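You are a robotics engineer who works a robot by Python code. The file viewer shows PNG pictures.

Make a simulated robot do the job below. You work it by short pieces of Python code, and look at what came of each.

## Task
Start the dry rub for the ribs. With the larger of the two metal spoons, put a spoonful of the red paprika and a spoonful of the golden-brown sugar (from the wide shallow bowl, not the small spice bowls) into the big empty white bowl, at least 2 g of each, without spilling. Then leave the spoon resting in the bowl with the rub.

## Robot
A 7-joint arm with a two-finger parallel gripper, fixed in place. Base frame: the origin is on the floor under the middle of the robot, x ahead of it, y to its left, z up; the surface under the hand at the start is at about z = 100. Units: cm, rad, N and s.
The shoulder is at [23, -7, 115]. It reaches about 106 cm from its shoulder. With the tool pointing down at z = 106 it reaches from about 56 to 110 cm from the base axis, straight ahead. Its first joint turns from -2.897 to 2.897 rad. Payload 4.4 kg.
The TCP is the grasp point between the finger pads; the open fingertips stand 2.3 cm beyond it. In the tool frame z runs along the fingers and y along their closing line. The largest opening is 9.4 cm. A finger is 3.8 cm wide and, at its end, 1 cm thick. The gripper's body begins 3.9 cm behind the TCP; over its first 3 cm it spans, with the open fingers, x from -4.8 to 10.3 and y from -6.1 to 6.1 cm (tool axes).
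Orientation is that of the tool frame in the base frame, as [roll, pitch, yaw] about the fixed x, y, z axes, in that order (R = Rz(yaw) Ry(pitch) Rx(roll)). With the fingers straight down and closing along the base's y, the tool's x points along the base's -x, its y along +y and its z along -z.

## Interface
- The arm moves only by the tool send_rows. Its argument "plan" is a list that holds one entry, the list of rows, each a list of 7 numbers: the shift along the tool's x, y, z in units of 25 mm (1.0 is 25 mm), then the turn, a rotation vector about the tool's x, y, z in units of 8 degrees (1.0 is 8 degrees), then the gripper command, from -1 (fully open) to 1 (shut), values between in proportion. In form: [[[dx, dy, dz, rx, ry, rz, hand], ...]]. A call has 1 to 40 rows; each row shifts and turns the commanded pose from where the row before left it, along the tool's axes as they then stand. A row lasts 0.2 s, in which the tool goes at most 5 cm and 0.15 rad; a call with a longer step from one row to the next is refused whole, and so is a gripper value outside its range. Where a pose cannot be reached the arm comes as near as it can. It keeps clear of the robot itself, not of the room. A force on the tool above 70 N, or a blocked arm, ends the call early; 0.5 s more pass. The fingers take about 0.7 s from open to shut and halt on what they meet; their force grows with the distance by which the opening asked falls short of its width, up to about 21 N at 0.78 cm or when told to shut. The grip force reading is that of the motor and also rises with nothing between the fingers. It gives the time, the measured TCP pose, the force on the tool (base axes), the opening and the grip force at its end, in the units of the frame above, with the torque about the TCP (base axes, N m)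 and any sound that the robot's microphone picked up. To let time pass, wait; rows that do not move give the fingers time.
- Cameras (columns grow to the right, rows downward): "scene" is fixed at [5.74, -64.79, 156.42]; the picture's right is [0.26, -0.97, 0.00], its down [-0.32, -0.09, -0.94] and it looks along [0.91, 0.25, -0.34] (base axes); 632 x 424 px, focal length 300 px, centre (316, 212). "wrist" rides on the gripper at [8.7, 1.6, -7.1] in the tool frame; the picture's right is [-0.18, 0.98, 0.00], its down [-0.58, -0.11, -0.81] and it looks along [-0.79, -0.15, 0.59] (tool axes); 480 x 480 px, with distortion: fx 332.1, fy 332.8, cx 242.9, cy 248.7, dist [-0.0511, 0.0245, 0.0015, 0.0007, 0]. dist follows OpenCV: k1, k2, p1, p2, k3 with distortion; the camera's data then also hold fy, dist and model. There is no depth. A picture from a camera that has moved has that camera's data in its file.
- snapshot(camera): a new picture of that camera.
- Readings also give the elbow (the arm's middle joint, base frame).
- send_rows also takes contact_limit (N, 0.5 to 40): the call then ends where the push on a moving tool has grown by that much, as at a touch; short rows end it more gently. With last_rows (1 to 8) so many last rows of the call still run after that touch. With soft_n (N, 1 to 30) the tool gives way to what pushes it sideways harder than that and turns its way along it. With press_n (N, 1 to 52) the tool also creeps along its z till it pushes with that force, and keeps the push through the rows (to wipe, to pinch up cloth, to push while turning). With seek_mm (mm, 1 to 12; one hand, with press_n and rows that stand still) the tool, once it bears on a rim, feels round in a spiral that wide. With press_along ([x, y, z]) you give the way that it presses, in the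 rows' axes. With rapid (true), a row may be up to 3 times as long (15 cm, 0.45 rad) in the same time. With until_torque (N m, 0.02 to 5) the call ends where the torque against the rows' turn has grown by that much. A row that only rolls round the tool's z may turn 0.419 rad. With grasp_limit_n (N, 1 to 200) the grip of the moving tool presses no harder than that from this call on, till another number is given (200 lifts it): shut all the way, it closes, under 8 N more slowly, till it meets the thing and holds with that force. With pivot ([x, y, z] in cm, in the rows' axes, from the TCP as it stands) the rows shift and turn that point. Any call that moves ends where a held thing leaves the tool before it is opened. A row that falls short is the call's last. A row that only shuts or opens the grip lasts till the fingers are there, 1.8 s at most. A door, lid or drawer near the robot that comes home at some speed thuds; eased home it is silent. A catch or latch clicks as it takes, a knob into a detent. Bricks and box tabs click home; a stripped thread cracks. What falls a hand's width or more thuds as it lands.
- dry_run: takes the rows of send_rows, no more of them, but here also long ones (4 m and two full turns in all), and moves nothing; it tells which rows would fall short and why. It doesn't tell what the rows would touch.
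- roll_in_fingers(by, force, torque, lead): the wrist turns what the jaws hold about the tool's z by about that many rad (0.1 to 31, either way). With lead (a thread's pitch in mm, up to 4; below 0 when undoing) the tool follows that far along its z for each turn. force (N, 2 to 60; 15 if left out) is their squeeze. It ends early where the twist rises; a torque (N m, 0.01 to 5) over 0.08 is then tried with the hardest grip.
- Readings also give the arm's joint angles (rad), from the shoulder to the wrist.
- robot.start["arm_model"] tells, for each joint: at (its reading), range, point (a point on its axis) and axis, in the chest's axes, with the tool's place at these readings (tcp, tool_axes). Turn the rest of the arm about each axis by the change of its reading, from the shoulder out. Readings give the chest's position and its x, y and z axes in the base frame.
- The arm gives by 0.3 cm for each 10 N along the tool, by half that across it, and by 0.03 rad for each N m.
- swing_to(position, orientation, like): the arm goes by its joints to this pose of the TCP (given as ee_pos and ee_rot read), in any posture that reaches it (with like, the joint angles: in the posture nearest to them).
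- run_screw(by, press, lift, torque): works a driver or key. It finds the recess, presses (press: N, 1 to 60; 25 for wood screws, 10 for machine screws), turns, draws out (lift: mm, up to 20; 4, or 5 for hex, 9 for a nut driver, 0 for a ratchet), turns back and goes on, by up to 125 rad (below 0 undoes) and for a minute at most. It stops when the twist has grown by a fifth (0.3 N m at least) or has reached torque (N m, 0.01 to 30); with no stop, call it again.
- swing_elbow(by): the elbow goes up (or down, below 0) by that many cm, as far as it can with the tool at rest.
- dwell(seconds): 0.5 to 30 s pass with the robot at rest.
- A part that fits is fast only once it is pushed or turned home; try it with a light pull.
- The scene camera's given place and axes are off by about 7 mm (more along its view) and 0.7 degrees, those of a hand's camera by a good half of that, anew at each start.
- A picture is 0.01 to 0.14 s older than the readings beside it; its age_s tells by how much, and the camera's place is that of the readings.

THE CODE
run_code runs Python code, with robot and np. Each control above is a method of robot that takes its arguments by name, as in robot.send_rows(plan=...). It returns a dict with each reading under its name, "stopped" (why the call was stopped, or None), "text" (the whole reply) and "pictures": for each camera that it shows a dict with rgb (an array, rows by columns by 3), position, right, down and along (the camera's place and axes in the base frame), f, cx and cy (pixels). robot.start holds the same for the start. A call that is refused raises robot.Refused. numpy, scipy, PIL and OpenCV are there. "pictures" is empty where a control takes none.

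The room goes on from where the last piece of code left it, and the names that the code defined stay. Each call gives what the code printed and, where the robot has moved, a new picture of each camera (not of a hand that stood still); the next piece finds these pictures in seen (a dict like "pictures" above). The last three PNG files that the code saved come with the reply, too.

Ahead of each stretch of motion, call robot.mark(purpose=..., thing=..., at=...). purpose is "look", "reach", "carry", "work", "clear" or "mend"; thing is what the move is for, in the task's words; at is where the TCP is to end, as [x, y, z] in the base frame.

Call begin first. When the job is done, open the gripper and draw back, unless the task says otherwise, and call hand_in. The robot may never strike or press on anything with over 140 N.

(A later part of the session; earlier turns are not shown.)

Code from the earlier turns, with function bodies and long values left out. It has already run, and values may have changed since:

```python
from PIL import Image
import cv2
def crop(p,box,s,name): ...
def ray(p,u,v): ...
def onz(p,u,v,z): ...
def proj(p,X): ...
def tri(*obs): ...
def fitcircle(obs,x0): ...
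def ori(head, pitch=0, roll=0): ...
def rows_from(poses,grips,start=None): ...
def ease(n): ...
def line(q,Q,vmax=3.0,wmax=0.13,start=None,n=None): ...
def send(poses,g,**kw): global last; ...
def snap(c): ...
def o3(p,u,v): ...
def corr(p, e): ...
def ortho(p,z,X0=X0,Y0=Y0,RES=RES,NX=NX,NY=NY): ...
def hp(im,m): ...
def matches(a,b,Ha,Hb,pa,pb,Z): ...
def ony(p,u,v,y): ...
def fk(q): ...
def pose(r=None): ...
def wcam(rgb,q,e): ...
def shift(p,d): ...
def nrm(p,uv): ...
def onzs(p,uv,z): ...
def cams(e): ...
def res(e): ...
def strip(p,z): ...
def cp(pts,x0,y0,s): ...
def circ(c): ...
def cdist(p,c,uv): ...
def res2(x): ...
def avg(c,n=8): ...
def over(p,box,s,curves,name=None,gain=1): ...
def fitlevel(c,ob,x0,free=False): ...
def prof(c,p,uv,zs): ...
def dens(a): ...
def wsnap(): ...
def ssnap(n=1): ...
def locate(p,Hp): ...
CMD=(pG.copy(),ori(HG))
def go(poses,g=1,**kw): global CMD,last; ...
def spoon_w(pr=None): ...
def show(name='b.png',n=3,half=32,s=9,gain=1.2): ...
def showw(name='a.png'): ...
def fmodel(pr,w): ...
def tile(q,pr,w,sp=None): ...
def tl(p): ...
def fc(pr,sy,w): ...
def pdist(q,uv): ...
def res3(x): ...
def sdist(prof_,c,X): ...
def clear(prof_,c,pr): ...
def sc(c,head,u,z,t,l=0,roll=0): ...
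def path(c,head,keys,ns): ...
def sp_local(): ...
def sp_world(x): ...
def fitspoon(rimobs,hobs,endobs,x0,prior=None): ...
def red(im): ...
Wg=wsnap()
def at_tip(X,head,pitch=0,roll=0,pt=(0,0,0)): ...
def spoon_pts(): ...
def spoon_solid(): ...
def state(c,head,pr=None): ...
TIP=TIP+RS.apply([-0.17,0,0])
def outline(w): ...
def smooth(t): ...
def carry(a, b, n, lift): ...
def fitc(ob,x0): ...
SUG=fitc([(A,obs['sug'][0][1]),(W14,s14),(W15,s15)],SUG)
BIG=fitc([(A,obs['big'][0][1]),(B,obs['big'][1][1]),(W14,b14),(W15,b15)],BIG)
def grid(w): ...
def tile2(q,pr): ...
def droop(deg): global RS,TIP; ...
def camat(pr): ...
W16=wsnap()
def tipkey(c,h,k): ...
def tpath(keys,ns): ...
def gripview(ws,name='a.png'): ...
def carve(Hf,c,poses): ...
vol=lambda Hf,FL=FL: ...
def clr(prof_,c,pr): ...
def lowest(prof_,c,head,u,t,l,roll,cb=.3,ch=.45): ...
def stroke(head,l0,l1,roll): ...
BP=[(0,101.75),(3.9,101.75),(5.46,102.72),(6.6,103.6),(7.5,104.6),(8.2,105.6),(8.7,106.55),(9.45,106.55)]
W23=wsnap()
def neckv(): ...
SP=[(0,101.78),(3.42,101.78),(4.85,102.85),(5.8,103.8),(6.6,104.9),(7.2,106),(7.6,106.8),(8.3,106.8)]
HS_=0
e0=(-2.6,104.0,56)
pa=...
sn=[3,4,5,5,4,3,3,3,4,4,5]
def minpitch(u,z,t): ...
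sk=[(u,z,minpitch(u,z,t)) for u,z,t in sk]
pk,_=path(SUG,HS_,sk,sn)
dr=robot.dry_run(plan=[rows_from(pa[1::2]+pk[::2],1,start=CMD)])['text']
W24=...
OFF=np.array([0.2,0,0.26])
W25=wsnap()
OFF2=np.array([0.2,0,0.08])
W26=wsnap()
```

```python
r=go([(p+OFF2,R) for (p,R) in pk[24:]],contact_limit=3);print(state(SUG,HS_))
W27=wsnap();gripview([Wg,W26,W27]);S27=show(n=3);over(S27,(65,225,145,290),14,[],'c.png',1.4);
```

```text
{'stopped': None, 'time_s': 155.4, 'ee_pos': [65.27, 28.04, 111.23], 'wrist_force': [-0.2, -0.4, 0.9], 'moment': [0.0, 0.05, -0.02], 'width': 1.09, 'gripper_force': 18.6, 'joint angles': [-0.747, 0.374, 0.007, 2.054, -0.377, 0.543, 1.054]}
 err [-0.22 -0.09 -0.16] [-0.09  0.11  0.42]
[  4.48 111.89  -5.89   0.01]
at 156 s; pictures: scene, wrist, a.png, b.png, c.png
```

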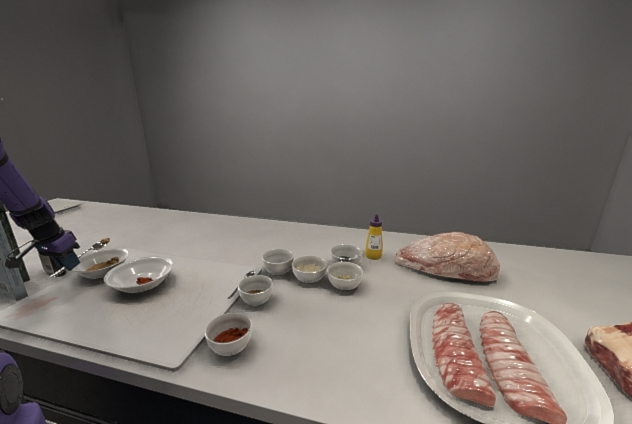

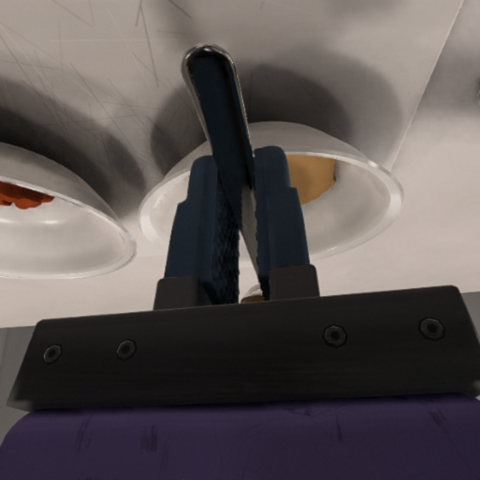

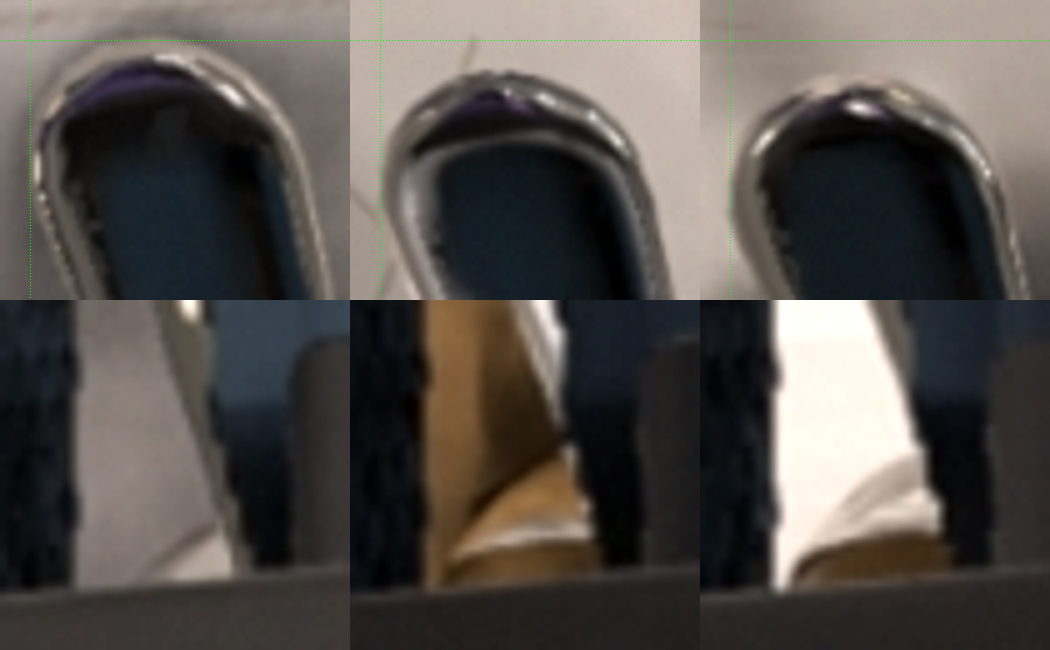

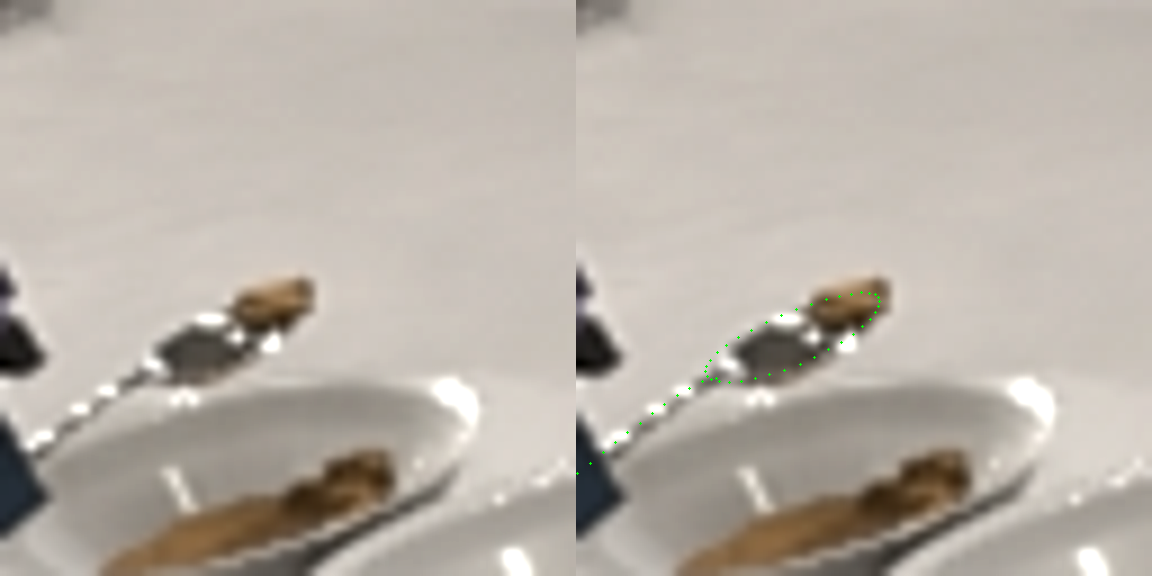

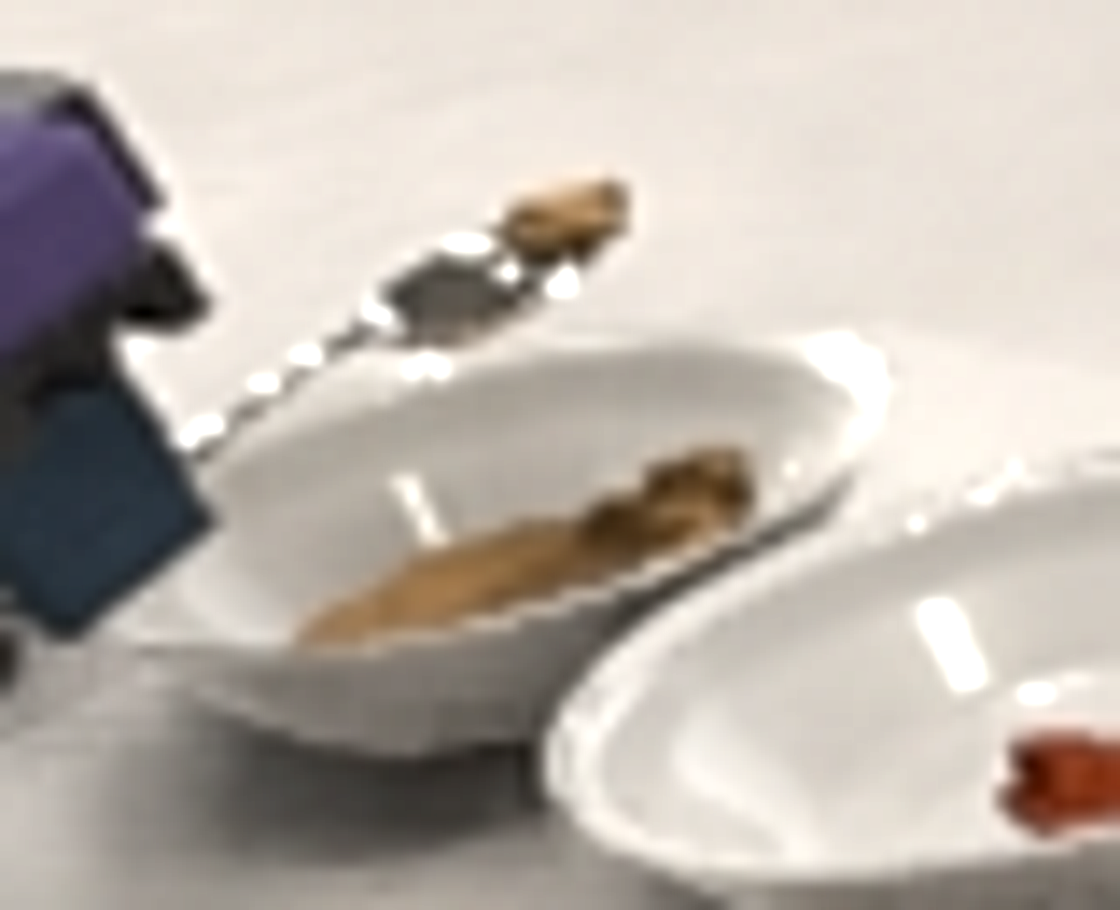

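```python
HB=-50
a=np.r_[CMD[0]+CMD[1].apply(TIP),HS_,-6];d0=(1.2,112.2,-6,1.5);b=tipkey(BIG,HB,d0)
ps=[]
for t in np.arange(1,19)/18:
    k=a+(b-a)*smooth(t);k[2]+=.6*np.sin(np.pi*t)**2;ps.append(at_tip(k[:3],k[3],k[4]))
dk=[d0,(1.0,108,13,1.8),(0.6,104.5,34,2.2),(-0.2,103.6,59,2.5),(-0.9,103.7,87,2.5)]
pd_,_=path(BIG,HB,dk,[5,5,5,6]);print([min(clear(BP,BIG,x)+clear(SP,SUG,x)) for x in ps+pd_])
print(np.array([p+R.apply([10.3,5,-5]) for p,R in ps]).max(0))
dr=robot.dry_run(plan=[rows_from(ps+pd_,1,start=CMD)])['text'];print(dr)
if 'every row' in dr:
    robot.mark(purpose='carry',thing='the spoonful of golden-brown sugar, to the big white bowl',at=ps[-1][0].round(1).tolist())
    r=go(ps);S28=show('a.png',n=1)
    if not r['stopped']:
        robot.mark(purpose='work',thing='tip the sugar into the big white bowl',at=pd_[-1][0].round(1).tolist())
        r=go(pd_);print(state(BIG,HB))
    W29=wsnap();S29=show(n=3);over(W29,(250,20,480,300),4,[],'c.png',1.15)
```

```text
[2.35, 2.41, 2.52, 2.66, 2.8, 2.94, 3.06, 3.16, 3.22, 3.27, 3.28, 3.29, 3.26, 3.22, 3.17, 3.13, 3.1, 3.09, 3.13, 3.19, 3.19, 3.2, 3.23, 3.22, 3.16, 3.1, 2.96, 2.61, 2.39, 2.17, 2.0, 1.88, 1.85, 1.85, 1.85, 1.86, 1.88, 1.91, 1.95]
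[ 61.84711835  34.01116589 113.96208065]
every row is in reach
{'stopped': None, 'time_s': 159.4, 'ee_pos': [65.25, 20.49, 111.48], 'wrist_force': [0.0, 0.7, -0.3], 'moment': [0.06, 0.02, -0.01], 'width': 1.1, 'gripper_force': 18.2, 'joint angles': [-0.869, 0.36, -0.234, 2.087, -0.298, 0.717, 1.745]}
 err [-0.12 -0.05 -0.15] [-0.06  0.22  0.26]
{'stopped': None, 'time_s': 164.1, 'ee_pos': [73.77, 11.73, 117.77], 'wrist_force': [-0.1, 1.1, 0.0], 'moment': [0.0, 0.0, -0.01], 'width': 1.09, 'gripper_force': 18.8, 'joint angles': [0.061, 0.649, 0.209, 1.766, 0.885, 1.696, 0.66]}
 err [-0.12  0.02 -0.04] [-0.35 -0.28  0.31]
[ -0.88 103.66  86.55   2.42]
at 165 s; pictures: scene, wrist, a.png, b.png, c.png
```

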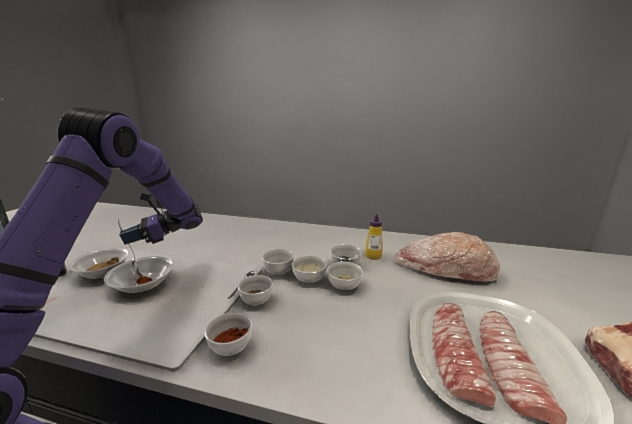

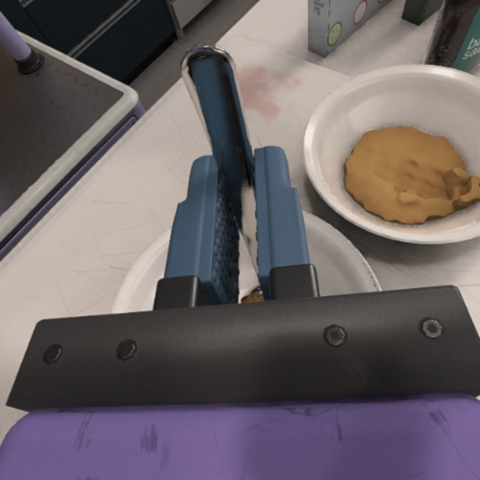

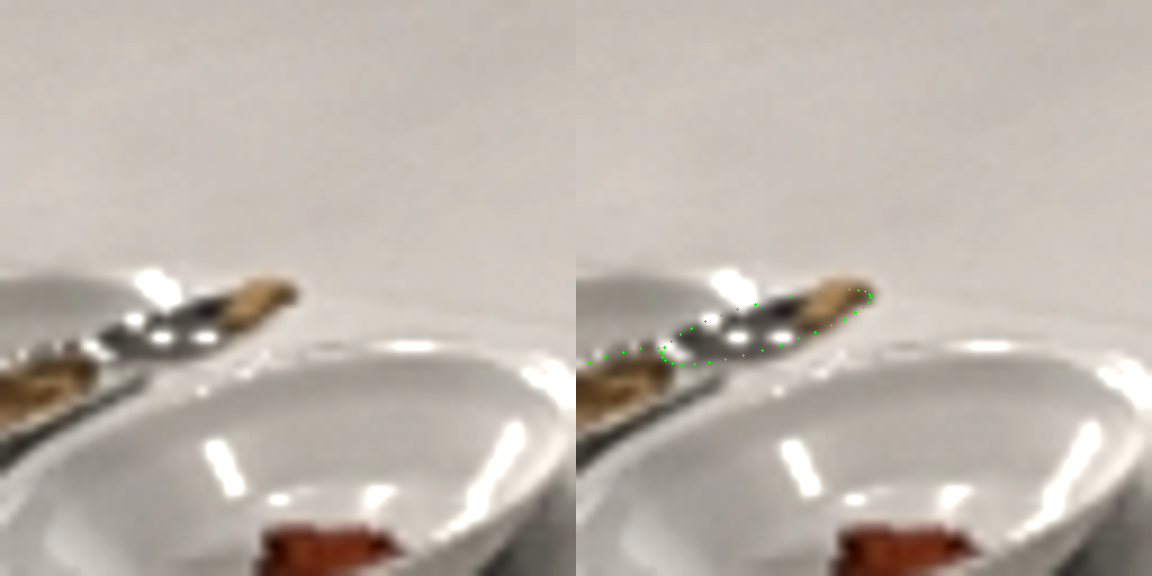

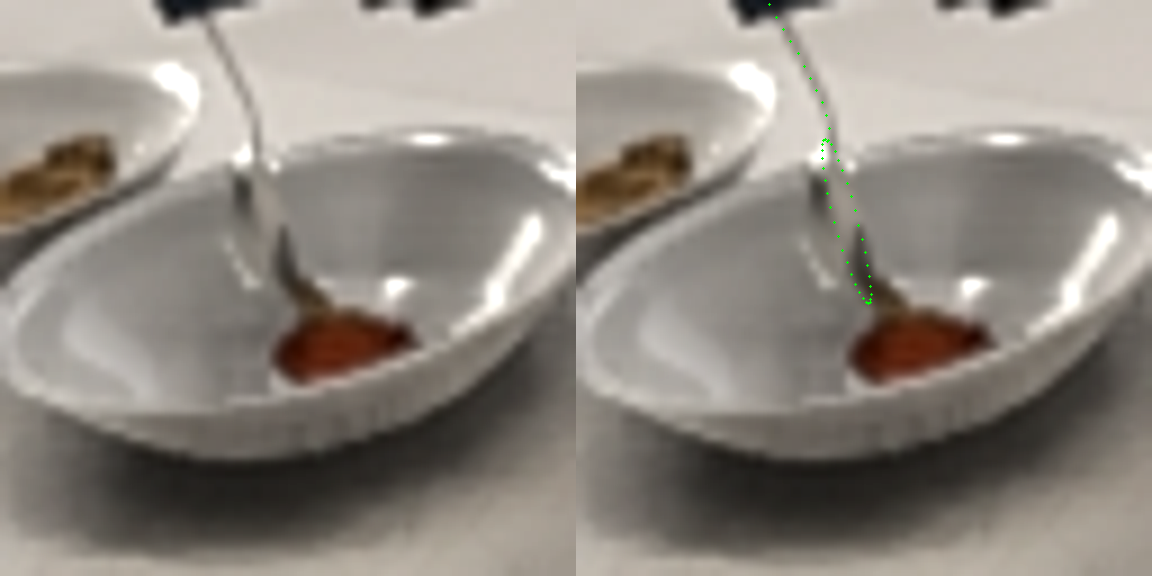

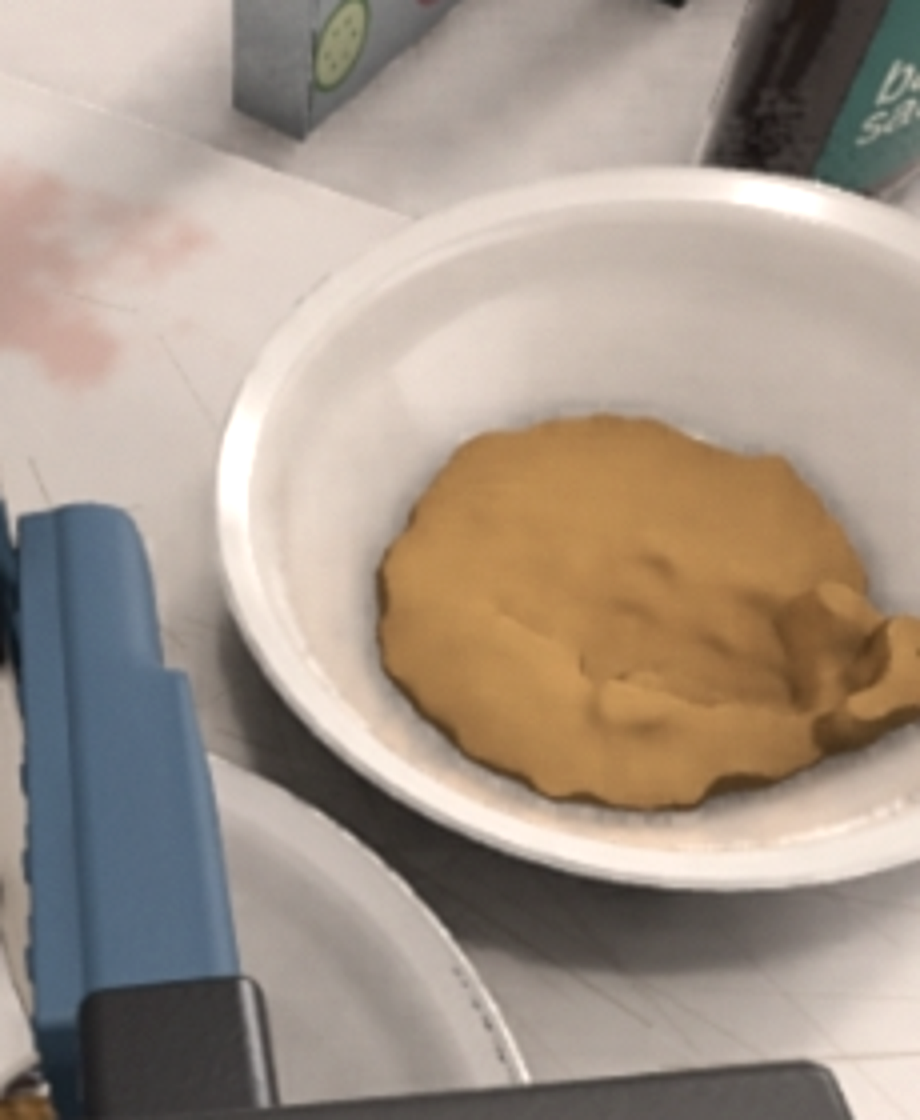

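```python
gripview([Wg,W27,W29],'c.png')
HS_=28
a=np.r_[CMD[0]+CMD[1].apply(TIP),HB,state(BIG,HB,CMD)[2]]
e0=(-2.3,104.0,55,0.9)
pa=tpath([a,a+[0,1.5,5.3,14,-12],[73.5,20.8,111.3,0,59],tipkey(SUG,23,(-2.2,108.3,55,-0.4)),tipkey(SUG,HS_,e0)+[.15,0,.15,0,0]],[5,7,5,5])
print([min(clear(BP,BIG,x)+clear(SP,SUG,x)) for x in pa])
e1=(-1.8,101.95,52,0.9)
pe,_=path(SUG,HS_,[e0,(-2.25,102.8,55,.9),e1],[3,6])
dr=robot.dry_run(plan=[rows_from(pa+pe,1,start=CMD)])['text'];print(dr)
if 'every row' in dr:
    robot.mark(purpose='carry',thing='the larger metal spoon, to the golden-brown sugar',at=pa[-1][0].round(1).tolist())
    r=go(pa);print(state(SUG,HS_));W30=wsnap()
    p,R=pose();OFF=(CMD[0]+CMD[1].apply(TIP))-(p+R.apply(TIP));print(OFF)
    OFF=0.5*OFF+0.5*np.array([.18,.03,.12])
    robot.mark(purpose='work',thing='scoop a spoonful of the golden-brown sugar',at=sc(SUG,HS_,4.5,112,-6)[0].round(1).tolist())
    r=go([(p+OFF,R) for p,R in pe],contact_limit=1.5);print(state(SUG,HS_))
    W31=wsnap();gripview([W29,W30,W31])
```

```text
[3.25, 4.13, 4.45, 4.61, 4.68, 4.6, 4.44, 4.31, 4.31, 4.43, 4.44, 4.51, 4.51, 4.53, 4.56, 4.42, 4.07, 3.63, 3.16, 2.69, 2.25, 1.77]
every row is in reach
{'stopped': None, 'time_s': 169.8, 'ee_pos': [65.74, 24.25, 116.03], 'wrist_force': [-0.1, -0.5, -0.3], 'moment': [-0.01, 0.01, 0.0], 'width': 1.09, 'gripper_force': 18.7, 'joint angles': [-0.333, 0.639, 0.393, 1.627, -0.051, 1.686, 0.272]}
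 err [-0.25 -0.05 -0.12] [ 0.12 -0.08  0.07]
[ -2.39 104.05  54.87   0.92]
[0.23557274 0.02048165 0.10232592]
{'stopped': None, 'time_s': 172.1, 'ee_pos': [65.66, 24.06, 113.67], 'wrist_force': [0.2, 0.3, 0.0], 'moment': [0.01, -0.06, 0.03], 'width': 1.09, 'gripper_force': 18.5, 'joint angles': [-0.335, 0.648, 0.387, 1.663, -0.07, 1.593, 0.265]}
 err [-0.23 -0.1  -0.08] [0.12 0.03 0.37]
[ -1.85 101.98  51.97   0.92]
at 173 s; pictures: scene, wrist, c.png, a.png
```

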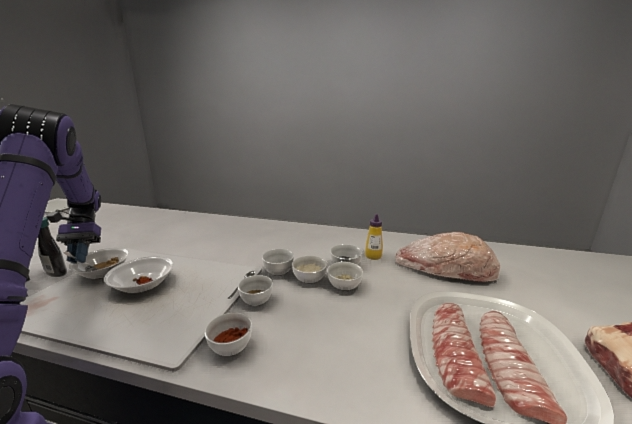

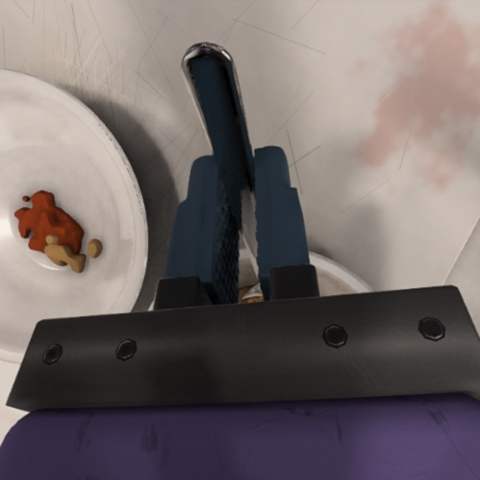

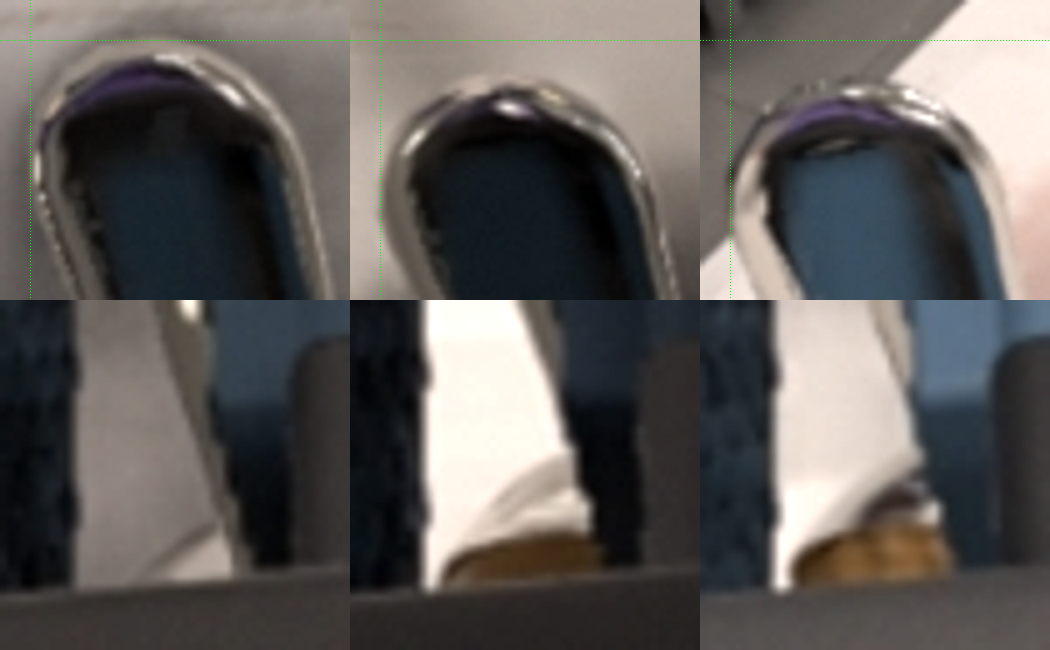

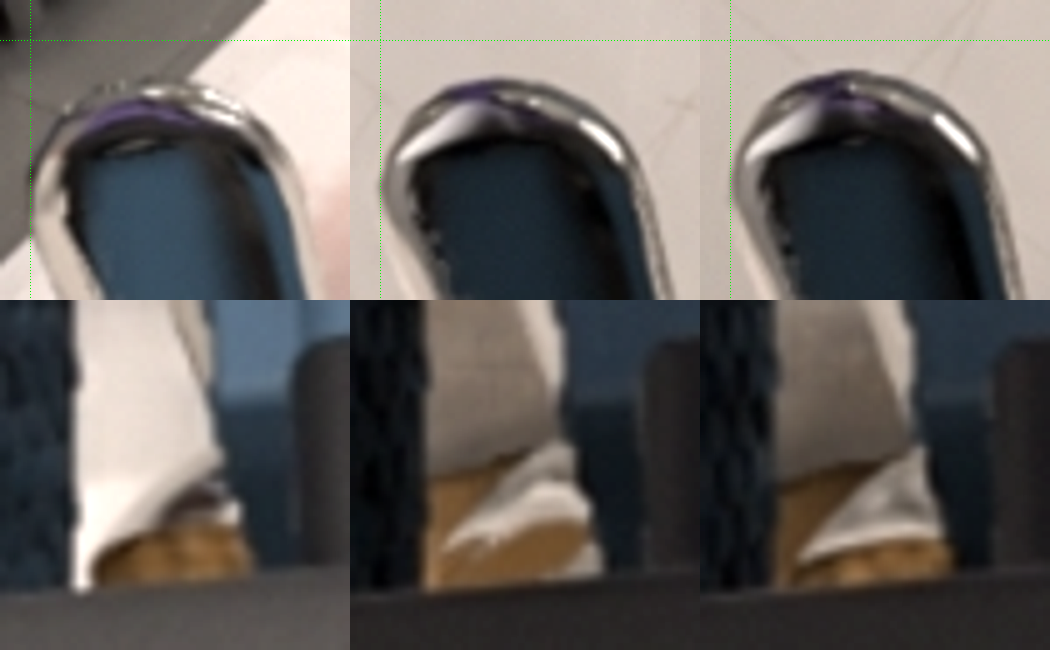

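```python
Image.fromarray(np.hstack([over(W30,(0,185,120,305),6,[],gain=1.4),over(W31,(0,170,120,290),6,[],gain=1.4)])).save('a.png')
def heap(w,z=102.15,name=None):
    im,m=ortho(w,z,X0=BIG[0]-7,Y0=BIG[1]-7,RES=.02,NX=700,NY=700);f=im.astype(float)
    rd=(f[...,0]>1.9*f[...,1]);su=(~rd)&(f[...,0]>1.55*f[...,2])&(f[...,0]>35)
    su=cv2.morphologyEx(su.astype(np.uint8),cv2.MORPH_OPEN,np.ones((11,11)))>0
    print('paprika cm2',rd.sum()*4e-4,'sugar cm2',su.sum()*4e-4);im=im.copy();im[::50,::5]=0;im[::5,::50]=0;return im
Image.fromarray(np.hstack([heap(W16),heap(W31)])).save('b.png')
print(W31['position'],W16['position'])
```

```text
paprika cm2 10.690800000000001 sugar cm2 0.0
paprika cm2 15.317200000000001 sugar cm2 6.7792
[ 63.27152369  24.50453766 124.76432861] [ 64.39288212  22.42428643 125.5223871 ]
at 173 s; pictures: a.png, b.png
```

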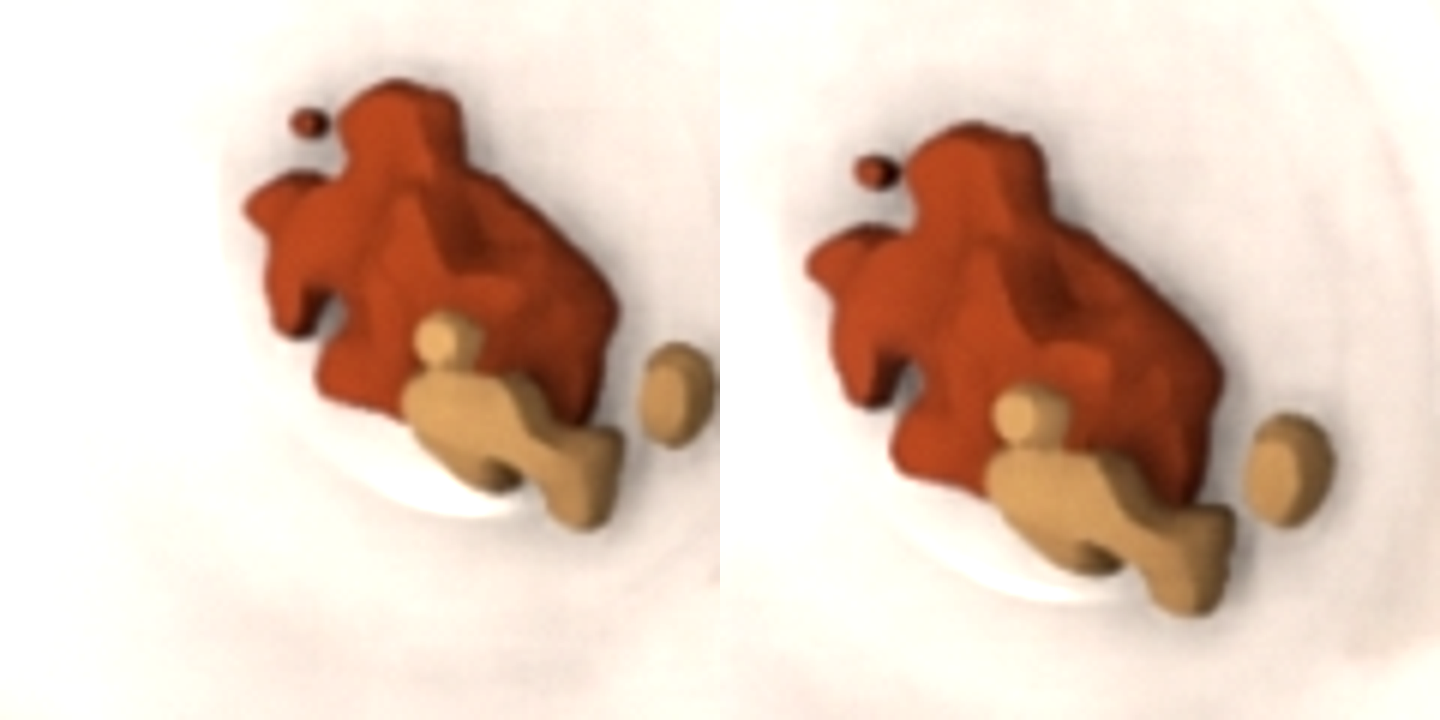

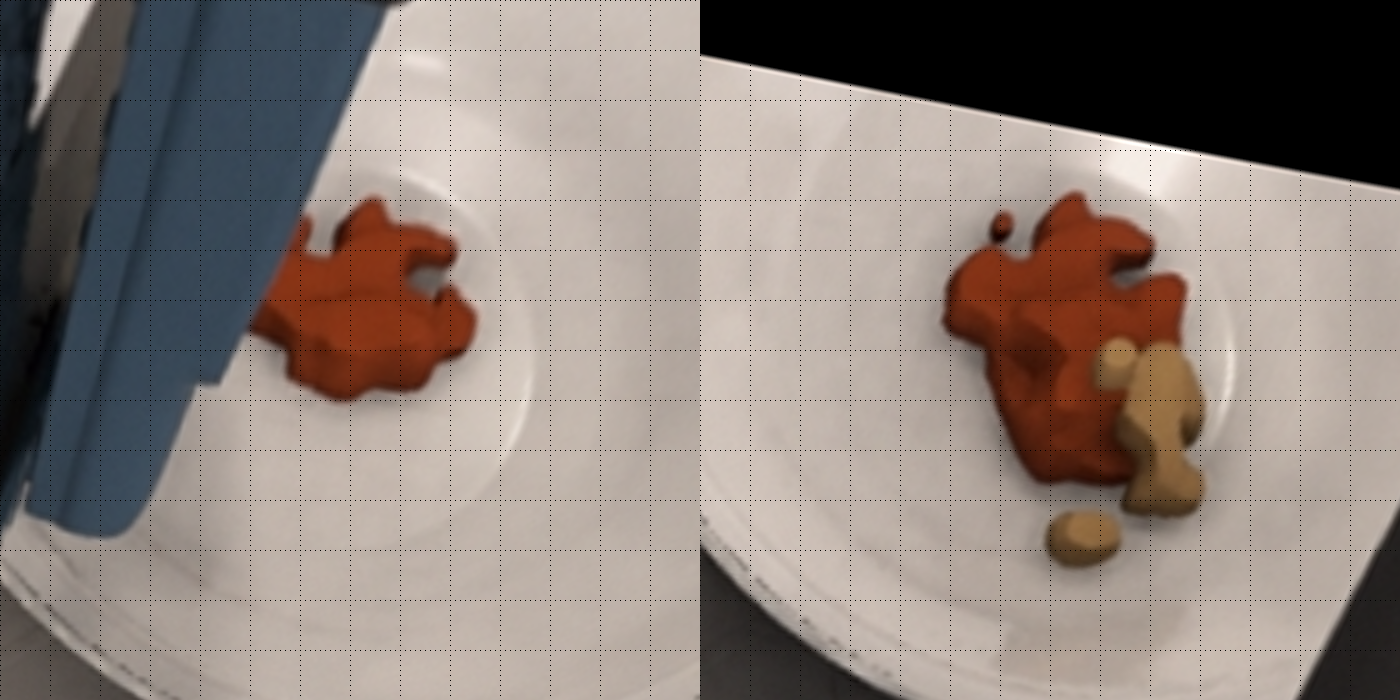

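```python
def minpitch(u,z,t,l=0):
    while min(clear(SP,SUG,sc(SUG,HS_,u,z,t,l))[1:])<0.5: t+=.5
    return t
sk=[e1,(-0.5,101.92,44,.9),(1.2,101.93,36,.9),(2.7,101.98,29,.9),(3.6,102.2,25,.9),(4.5,102.8,20.5,.9),(5.3,103.65,15,.85),(5.7,105.4,6,.7),(5.4,108.3,-2,.4),(4.3,112,-6,0)]
sk=[(u,z,minpitch(u,z,t,l),l) for u,z,t,l in sk];print(sk)
pk,_=path(SUG,HS_,sk,[4,5,4,3,3,3,4,4,5])
r=go([(p+OFF,R) for p,R in pk[:13]],contact_limit=2);print(state(SUG,HS_))
W32=wsnap();gripview([W30,W31,W32]);S32=show(n=1)
```

```text
[(-1.8, 101.95, 52, 0.9), (-0.5, 101.92, 44, 0.9), (1.2, 101.93, 36, 0.9), (2.7, 101.98, 32.5, 0.9), (3.6, 102.2, 31.5, 0.9), (4.5, 102.8, 27.5, 0.9), (5.3, 103.65, 23.0, 0.85), (5.7, 105.4, 15.0, 0.7), (5.4, 108.3, 2.5, 0.4), (4.3, 112, -6, 0)]
{'stopped': None, 'time_s': 178.4, 'ee_pos': [66.8, 24.69, 110.29], 'wrist_force': [0.4, 0.1, 0.1], 'moment': [-0.01, 0.0, 0.01], 'width': 1.09, 'gripper_force': 19.1, 'joint angles': [-0.316, 0.586, 0.4, 1.787, -0.147, 1.206, 0.284]}
 err [-0.17 -0.06 -0.09] [0.09 0.3  0.28]
[  2.68 101.96  32.72   0.93]
at 179 s; pictures: scene, wrist, a.png, b.png
```

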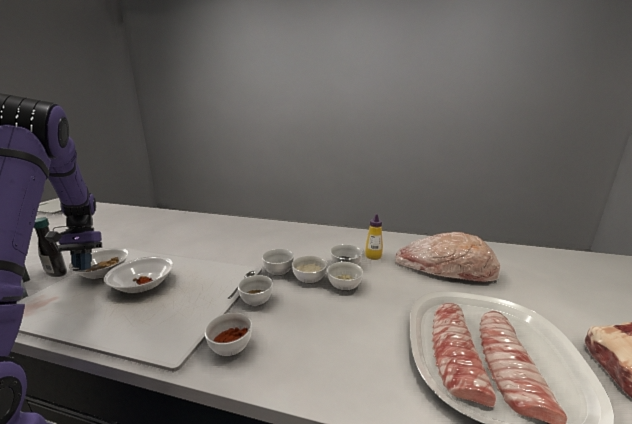

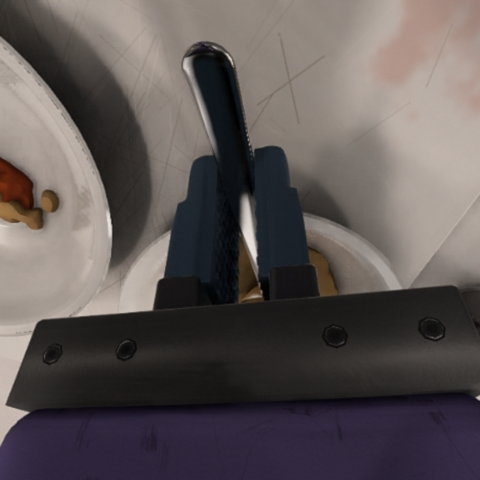

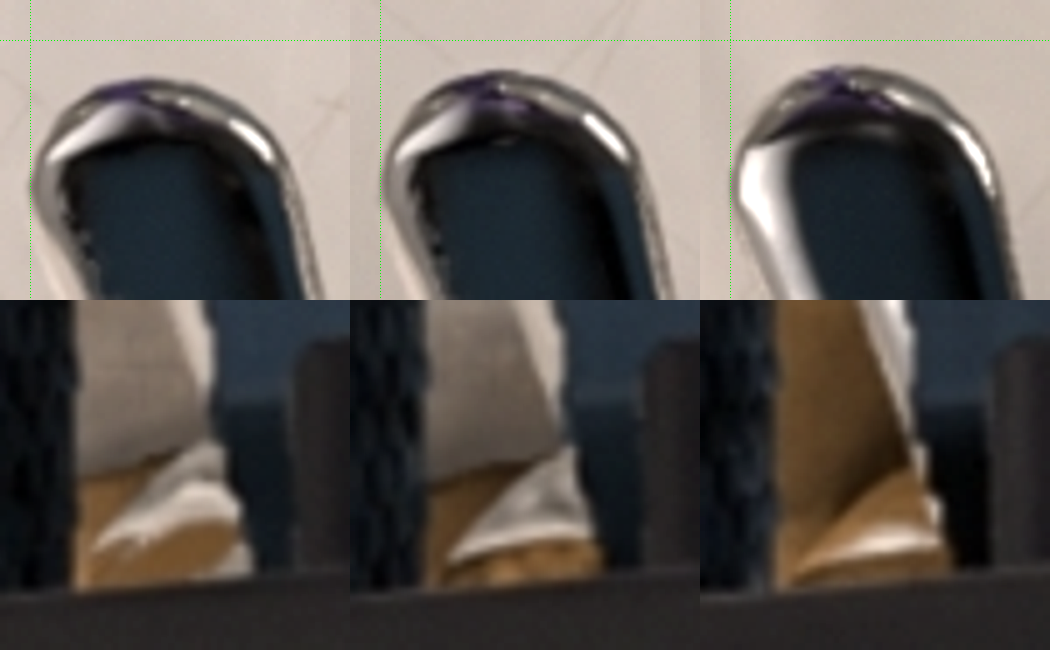

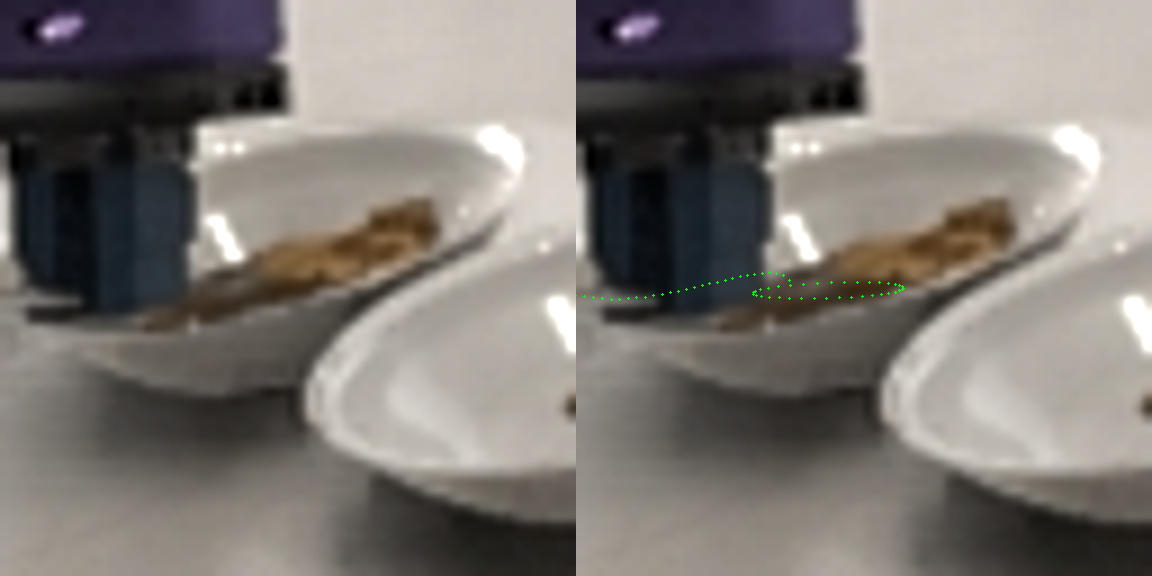

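```python
droop(-0.8)
s0=state(SUG,HS_,(CMD[0]-OFF,CMD[1]));print(s0)
sk=[tuple(s0),(3.65,102.25,25,.9),(4.5,102.8,20.5,.9),(5.3,103.65,15,.85),(5.85,105.2,6,.7),(5.4,108.3,-2,.4),(4.3,112,-6,0)]
sk=[sk[0]]+[(u,z,minpitch(u,z,t,l),l) for u,z,t,l in sk[1:]];print(sk)
pk,_=path(SUG,HS_,sk,[3,3,3,4,4,5])
r=go([(p+OFF,R) for p,R in pk],contact_limit=2.5);print(state(SUG,HS_))
W33=wsnap();gripview([W31,W32,W33]);S33=show(n=3);over(S33,(65,225,145,290),14,[],'c.png',1.4);
```

```text
[-13.85267317  -0.03072882   2.94114888]
[  2.81 102.17  31.7    0.9 ]
[(np.float64(2.81), np.float64(102.17), np.float64(31.7), np.float64(0.9)), (3.65, 102.25, 31.5, 0.9), (4.5, 102.8, 28.0, 0.9), (5.3, 103.65, 23.0, 0.85), (5.85, 105.2, 16.0, 0.7), (5.4, 108.3, 2.5, 0.4), (4.3, 112, -6, 0)]
{'stopped': None, 'time_s': 187.0, 'ee_pos': [66.24, 23.39, 111.3], 'wrist_force': [0.1, -0.3, -0.4], 'moment': [-0.02, 0.03, 0.01], 'width': 1.09, 'gripper_force': 18.8, 'joint angles': [-0.361, 0.337, 0.309, 2.133, -0.337, 0.447, 0.433]}
 err [-0.16 -0.12 -0.08] [-0.15 -0.04  0.37]
[  4.3  112.02  -5.97  -0.01]
at 187 s; pictures: scene, wrist, a.png, b.png, c.png
```

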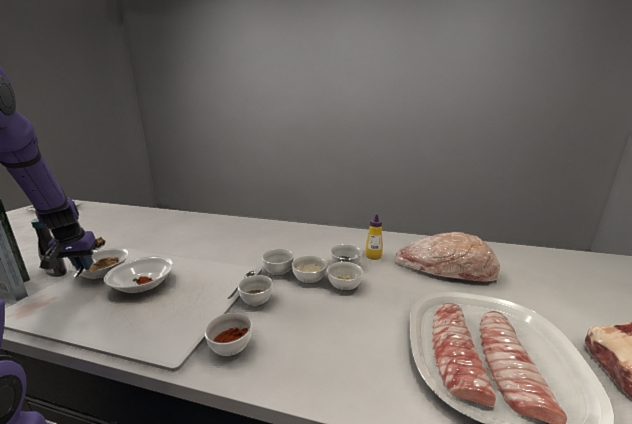

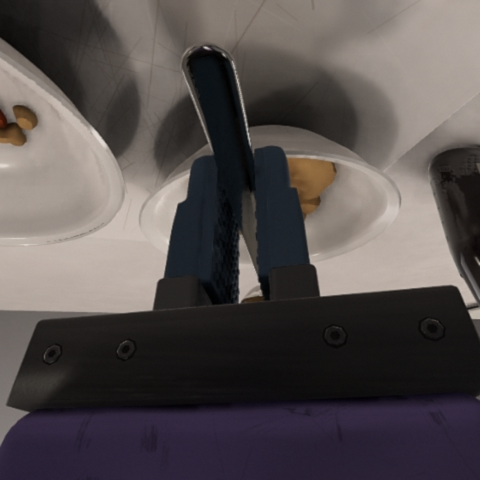

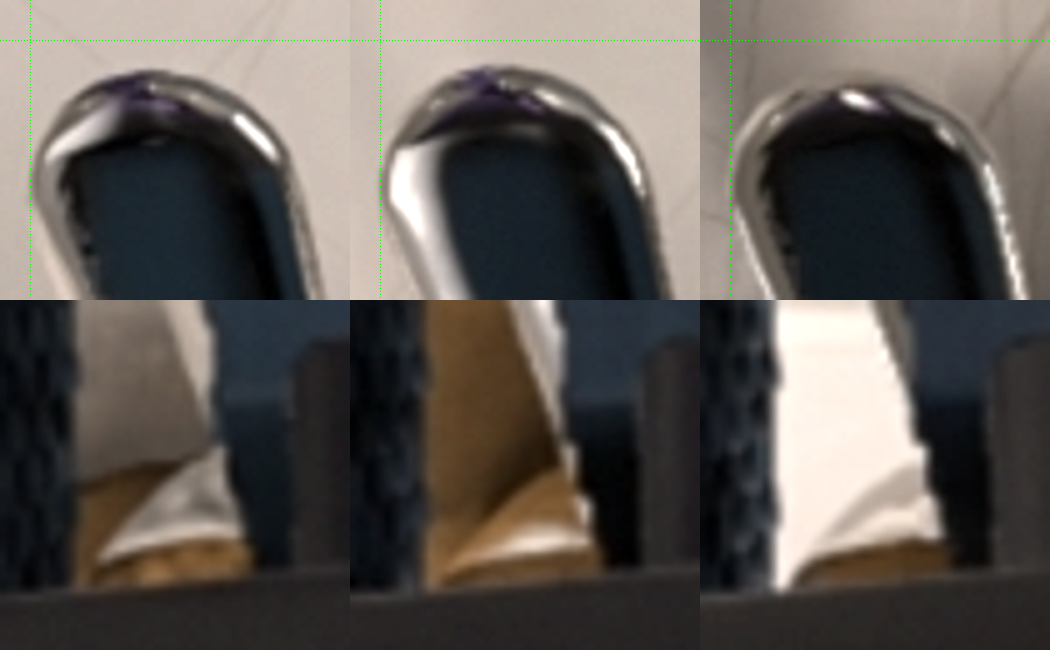

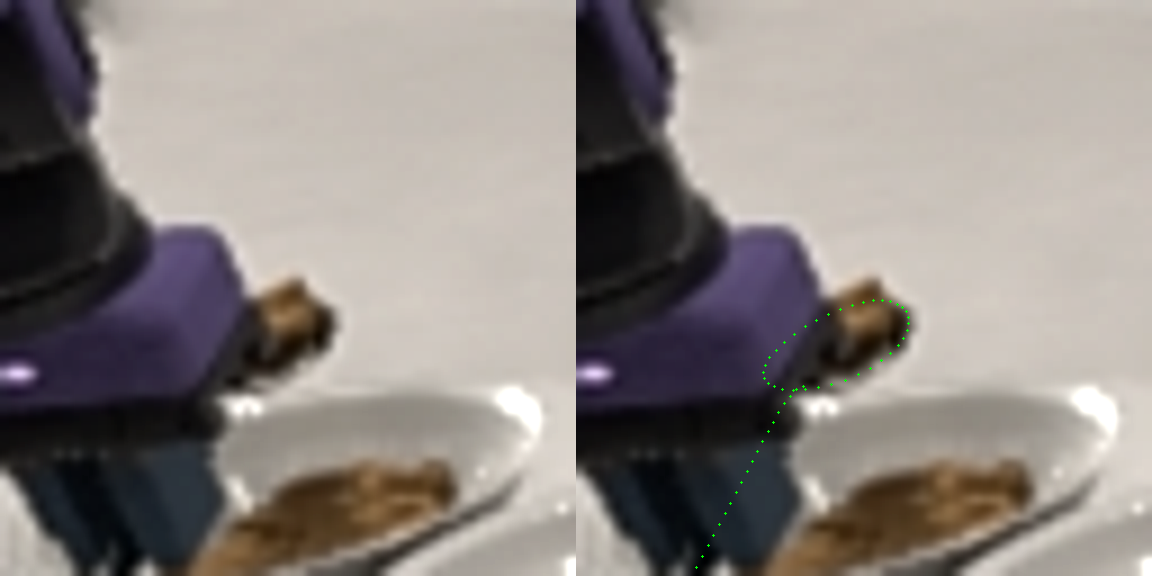

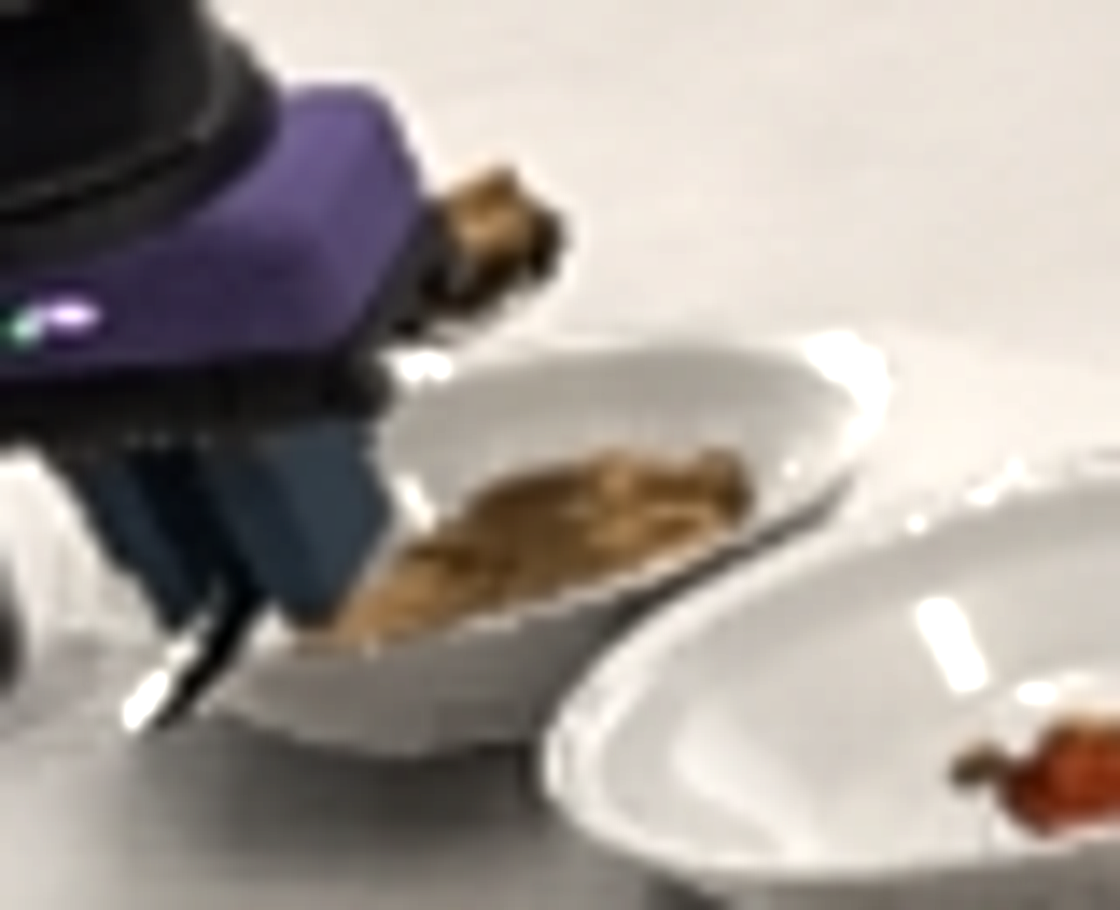

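```python
droop(0.3)
s0=state(SUG,HS_,CMD)
a=np.r_[CMD[0]+CMD[1].apply(TIP),HS_,s0[2]];d0=(0.3,112.2,-6,0);b=tipkey(BIG,HB,d0)
ps=[]
for t in np.arange(1,25)/24:
    k=a+(b-a)*smooth(t);k[2]+=.6*np.sin(np.pi*t)**2;ps.append(at_tip(k[:3],k[3],k[4]))
dk=[d0,(-0.2,108,14,0),(-1.3,104.5,36,-.2),(-2.3,103.5,60,-.3),(-3.0,103.6,87,-.3)]
pd_,_=path(BIG,HB,dk,[5,5,5,6]);print([min(clear(BP,BIG,x)+clear(SP,SUG,x)) for x in ps+pd_])
dr=robot.dry_run(plan=[rows_from(ps[1::2]+pd_,1,start=CMD)])['text'];print(dr)
if 'every row' in dr:
    robot.mark(purpose='carry',thing='the spoonful of golden-brown sugar, to the big white bowl',at=ps[-1][0].round(1).tolist())
    r=go(ps);S34=show('a.png',n=1)
    if not r['stopped']:
        robot.mark(purpose='work',thing='tip the sugar into the big white bowl',at=pd_[-1][0].round(1).tolist())
        r=go(pd_);print(state(BIG,HB))
    W35=wsnap();S35=show(n=3);over(W35,(250,20,480,300),4,[],'c.png',1.15)
```

```text
[-13.84412878  -0.03072882   3.0225603 ]
[2.4, 2.45, 2.54, 2.67, 2.85, 3.04, 3.25, 3.49, 3.77, 4.05, 4.3, 4.27, 4.37, 4.51, 4.58, 4.75, 4.77, 4.49, 4.25, 4.03, 3.86, 3.75, 3.69, 3.68, 3.7, 3.76, 3.84, 3.81, 3.56, 3.26, 2.95, 2.69, 2.53, 2.47, 2.37, 2.13, 1.93, 1.79, 1.75, 1.75, 1.75, 1.76, 1.78, 1.81, 1.85]
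every row is in reach
{'stopped': None, 'time_s': 192.3, 'ee_pos': [63.4, 20.04, 111.41], 'wrist_force': [-0.7, 0.5, -1.2], 'moment': [0.04, 0.03, -0.01], 'width': 1.1, 'gripper_force': 18.5, 'joint angles': [-0.782, 0.325, -0.11, 2.131, -0.36, 0.716, 1.819]}
 err [-0.23 -0.07 -0.08] [-0.03  0.08  0.48]
{'stopped': None, 'time_s': 197.6, 'ee_pos': [70.21, 11.72, 117.81], 'wrist_force': [-0.2, -0.5, -0.1], 'moment': [-0.03, -0.01, 0.02], 'width': 1.09, 'gripper_force': 19.1, 'joint angles': [0.124, 0.609, 0.288, 1.876, 0.873, 1.644, 0.635]}
 err [-0.18  0.13 -0.03] [-0.06  0.03  0.36]
[ -3.21 103.57  86.98  -0.37]
at 198 s; pictures: scene, wrist, a.png, b.png, c.png
```

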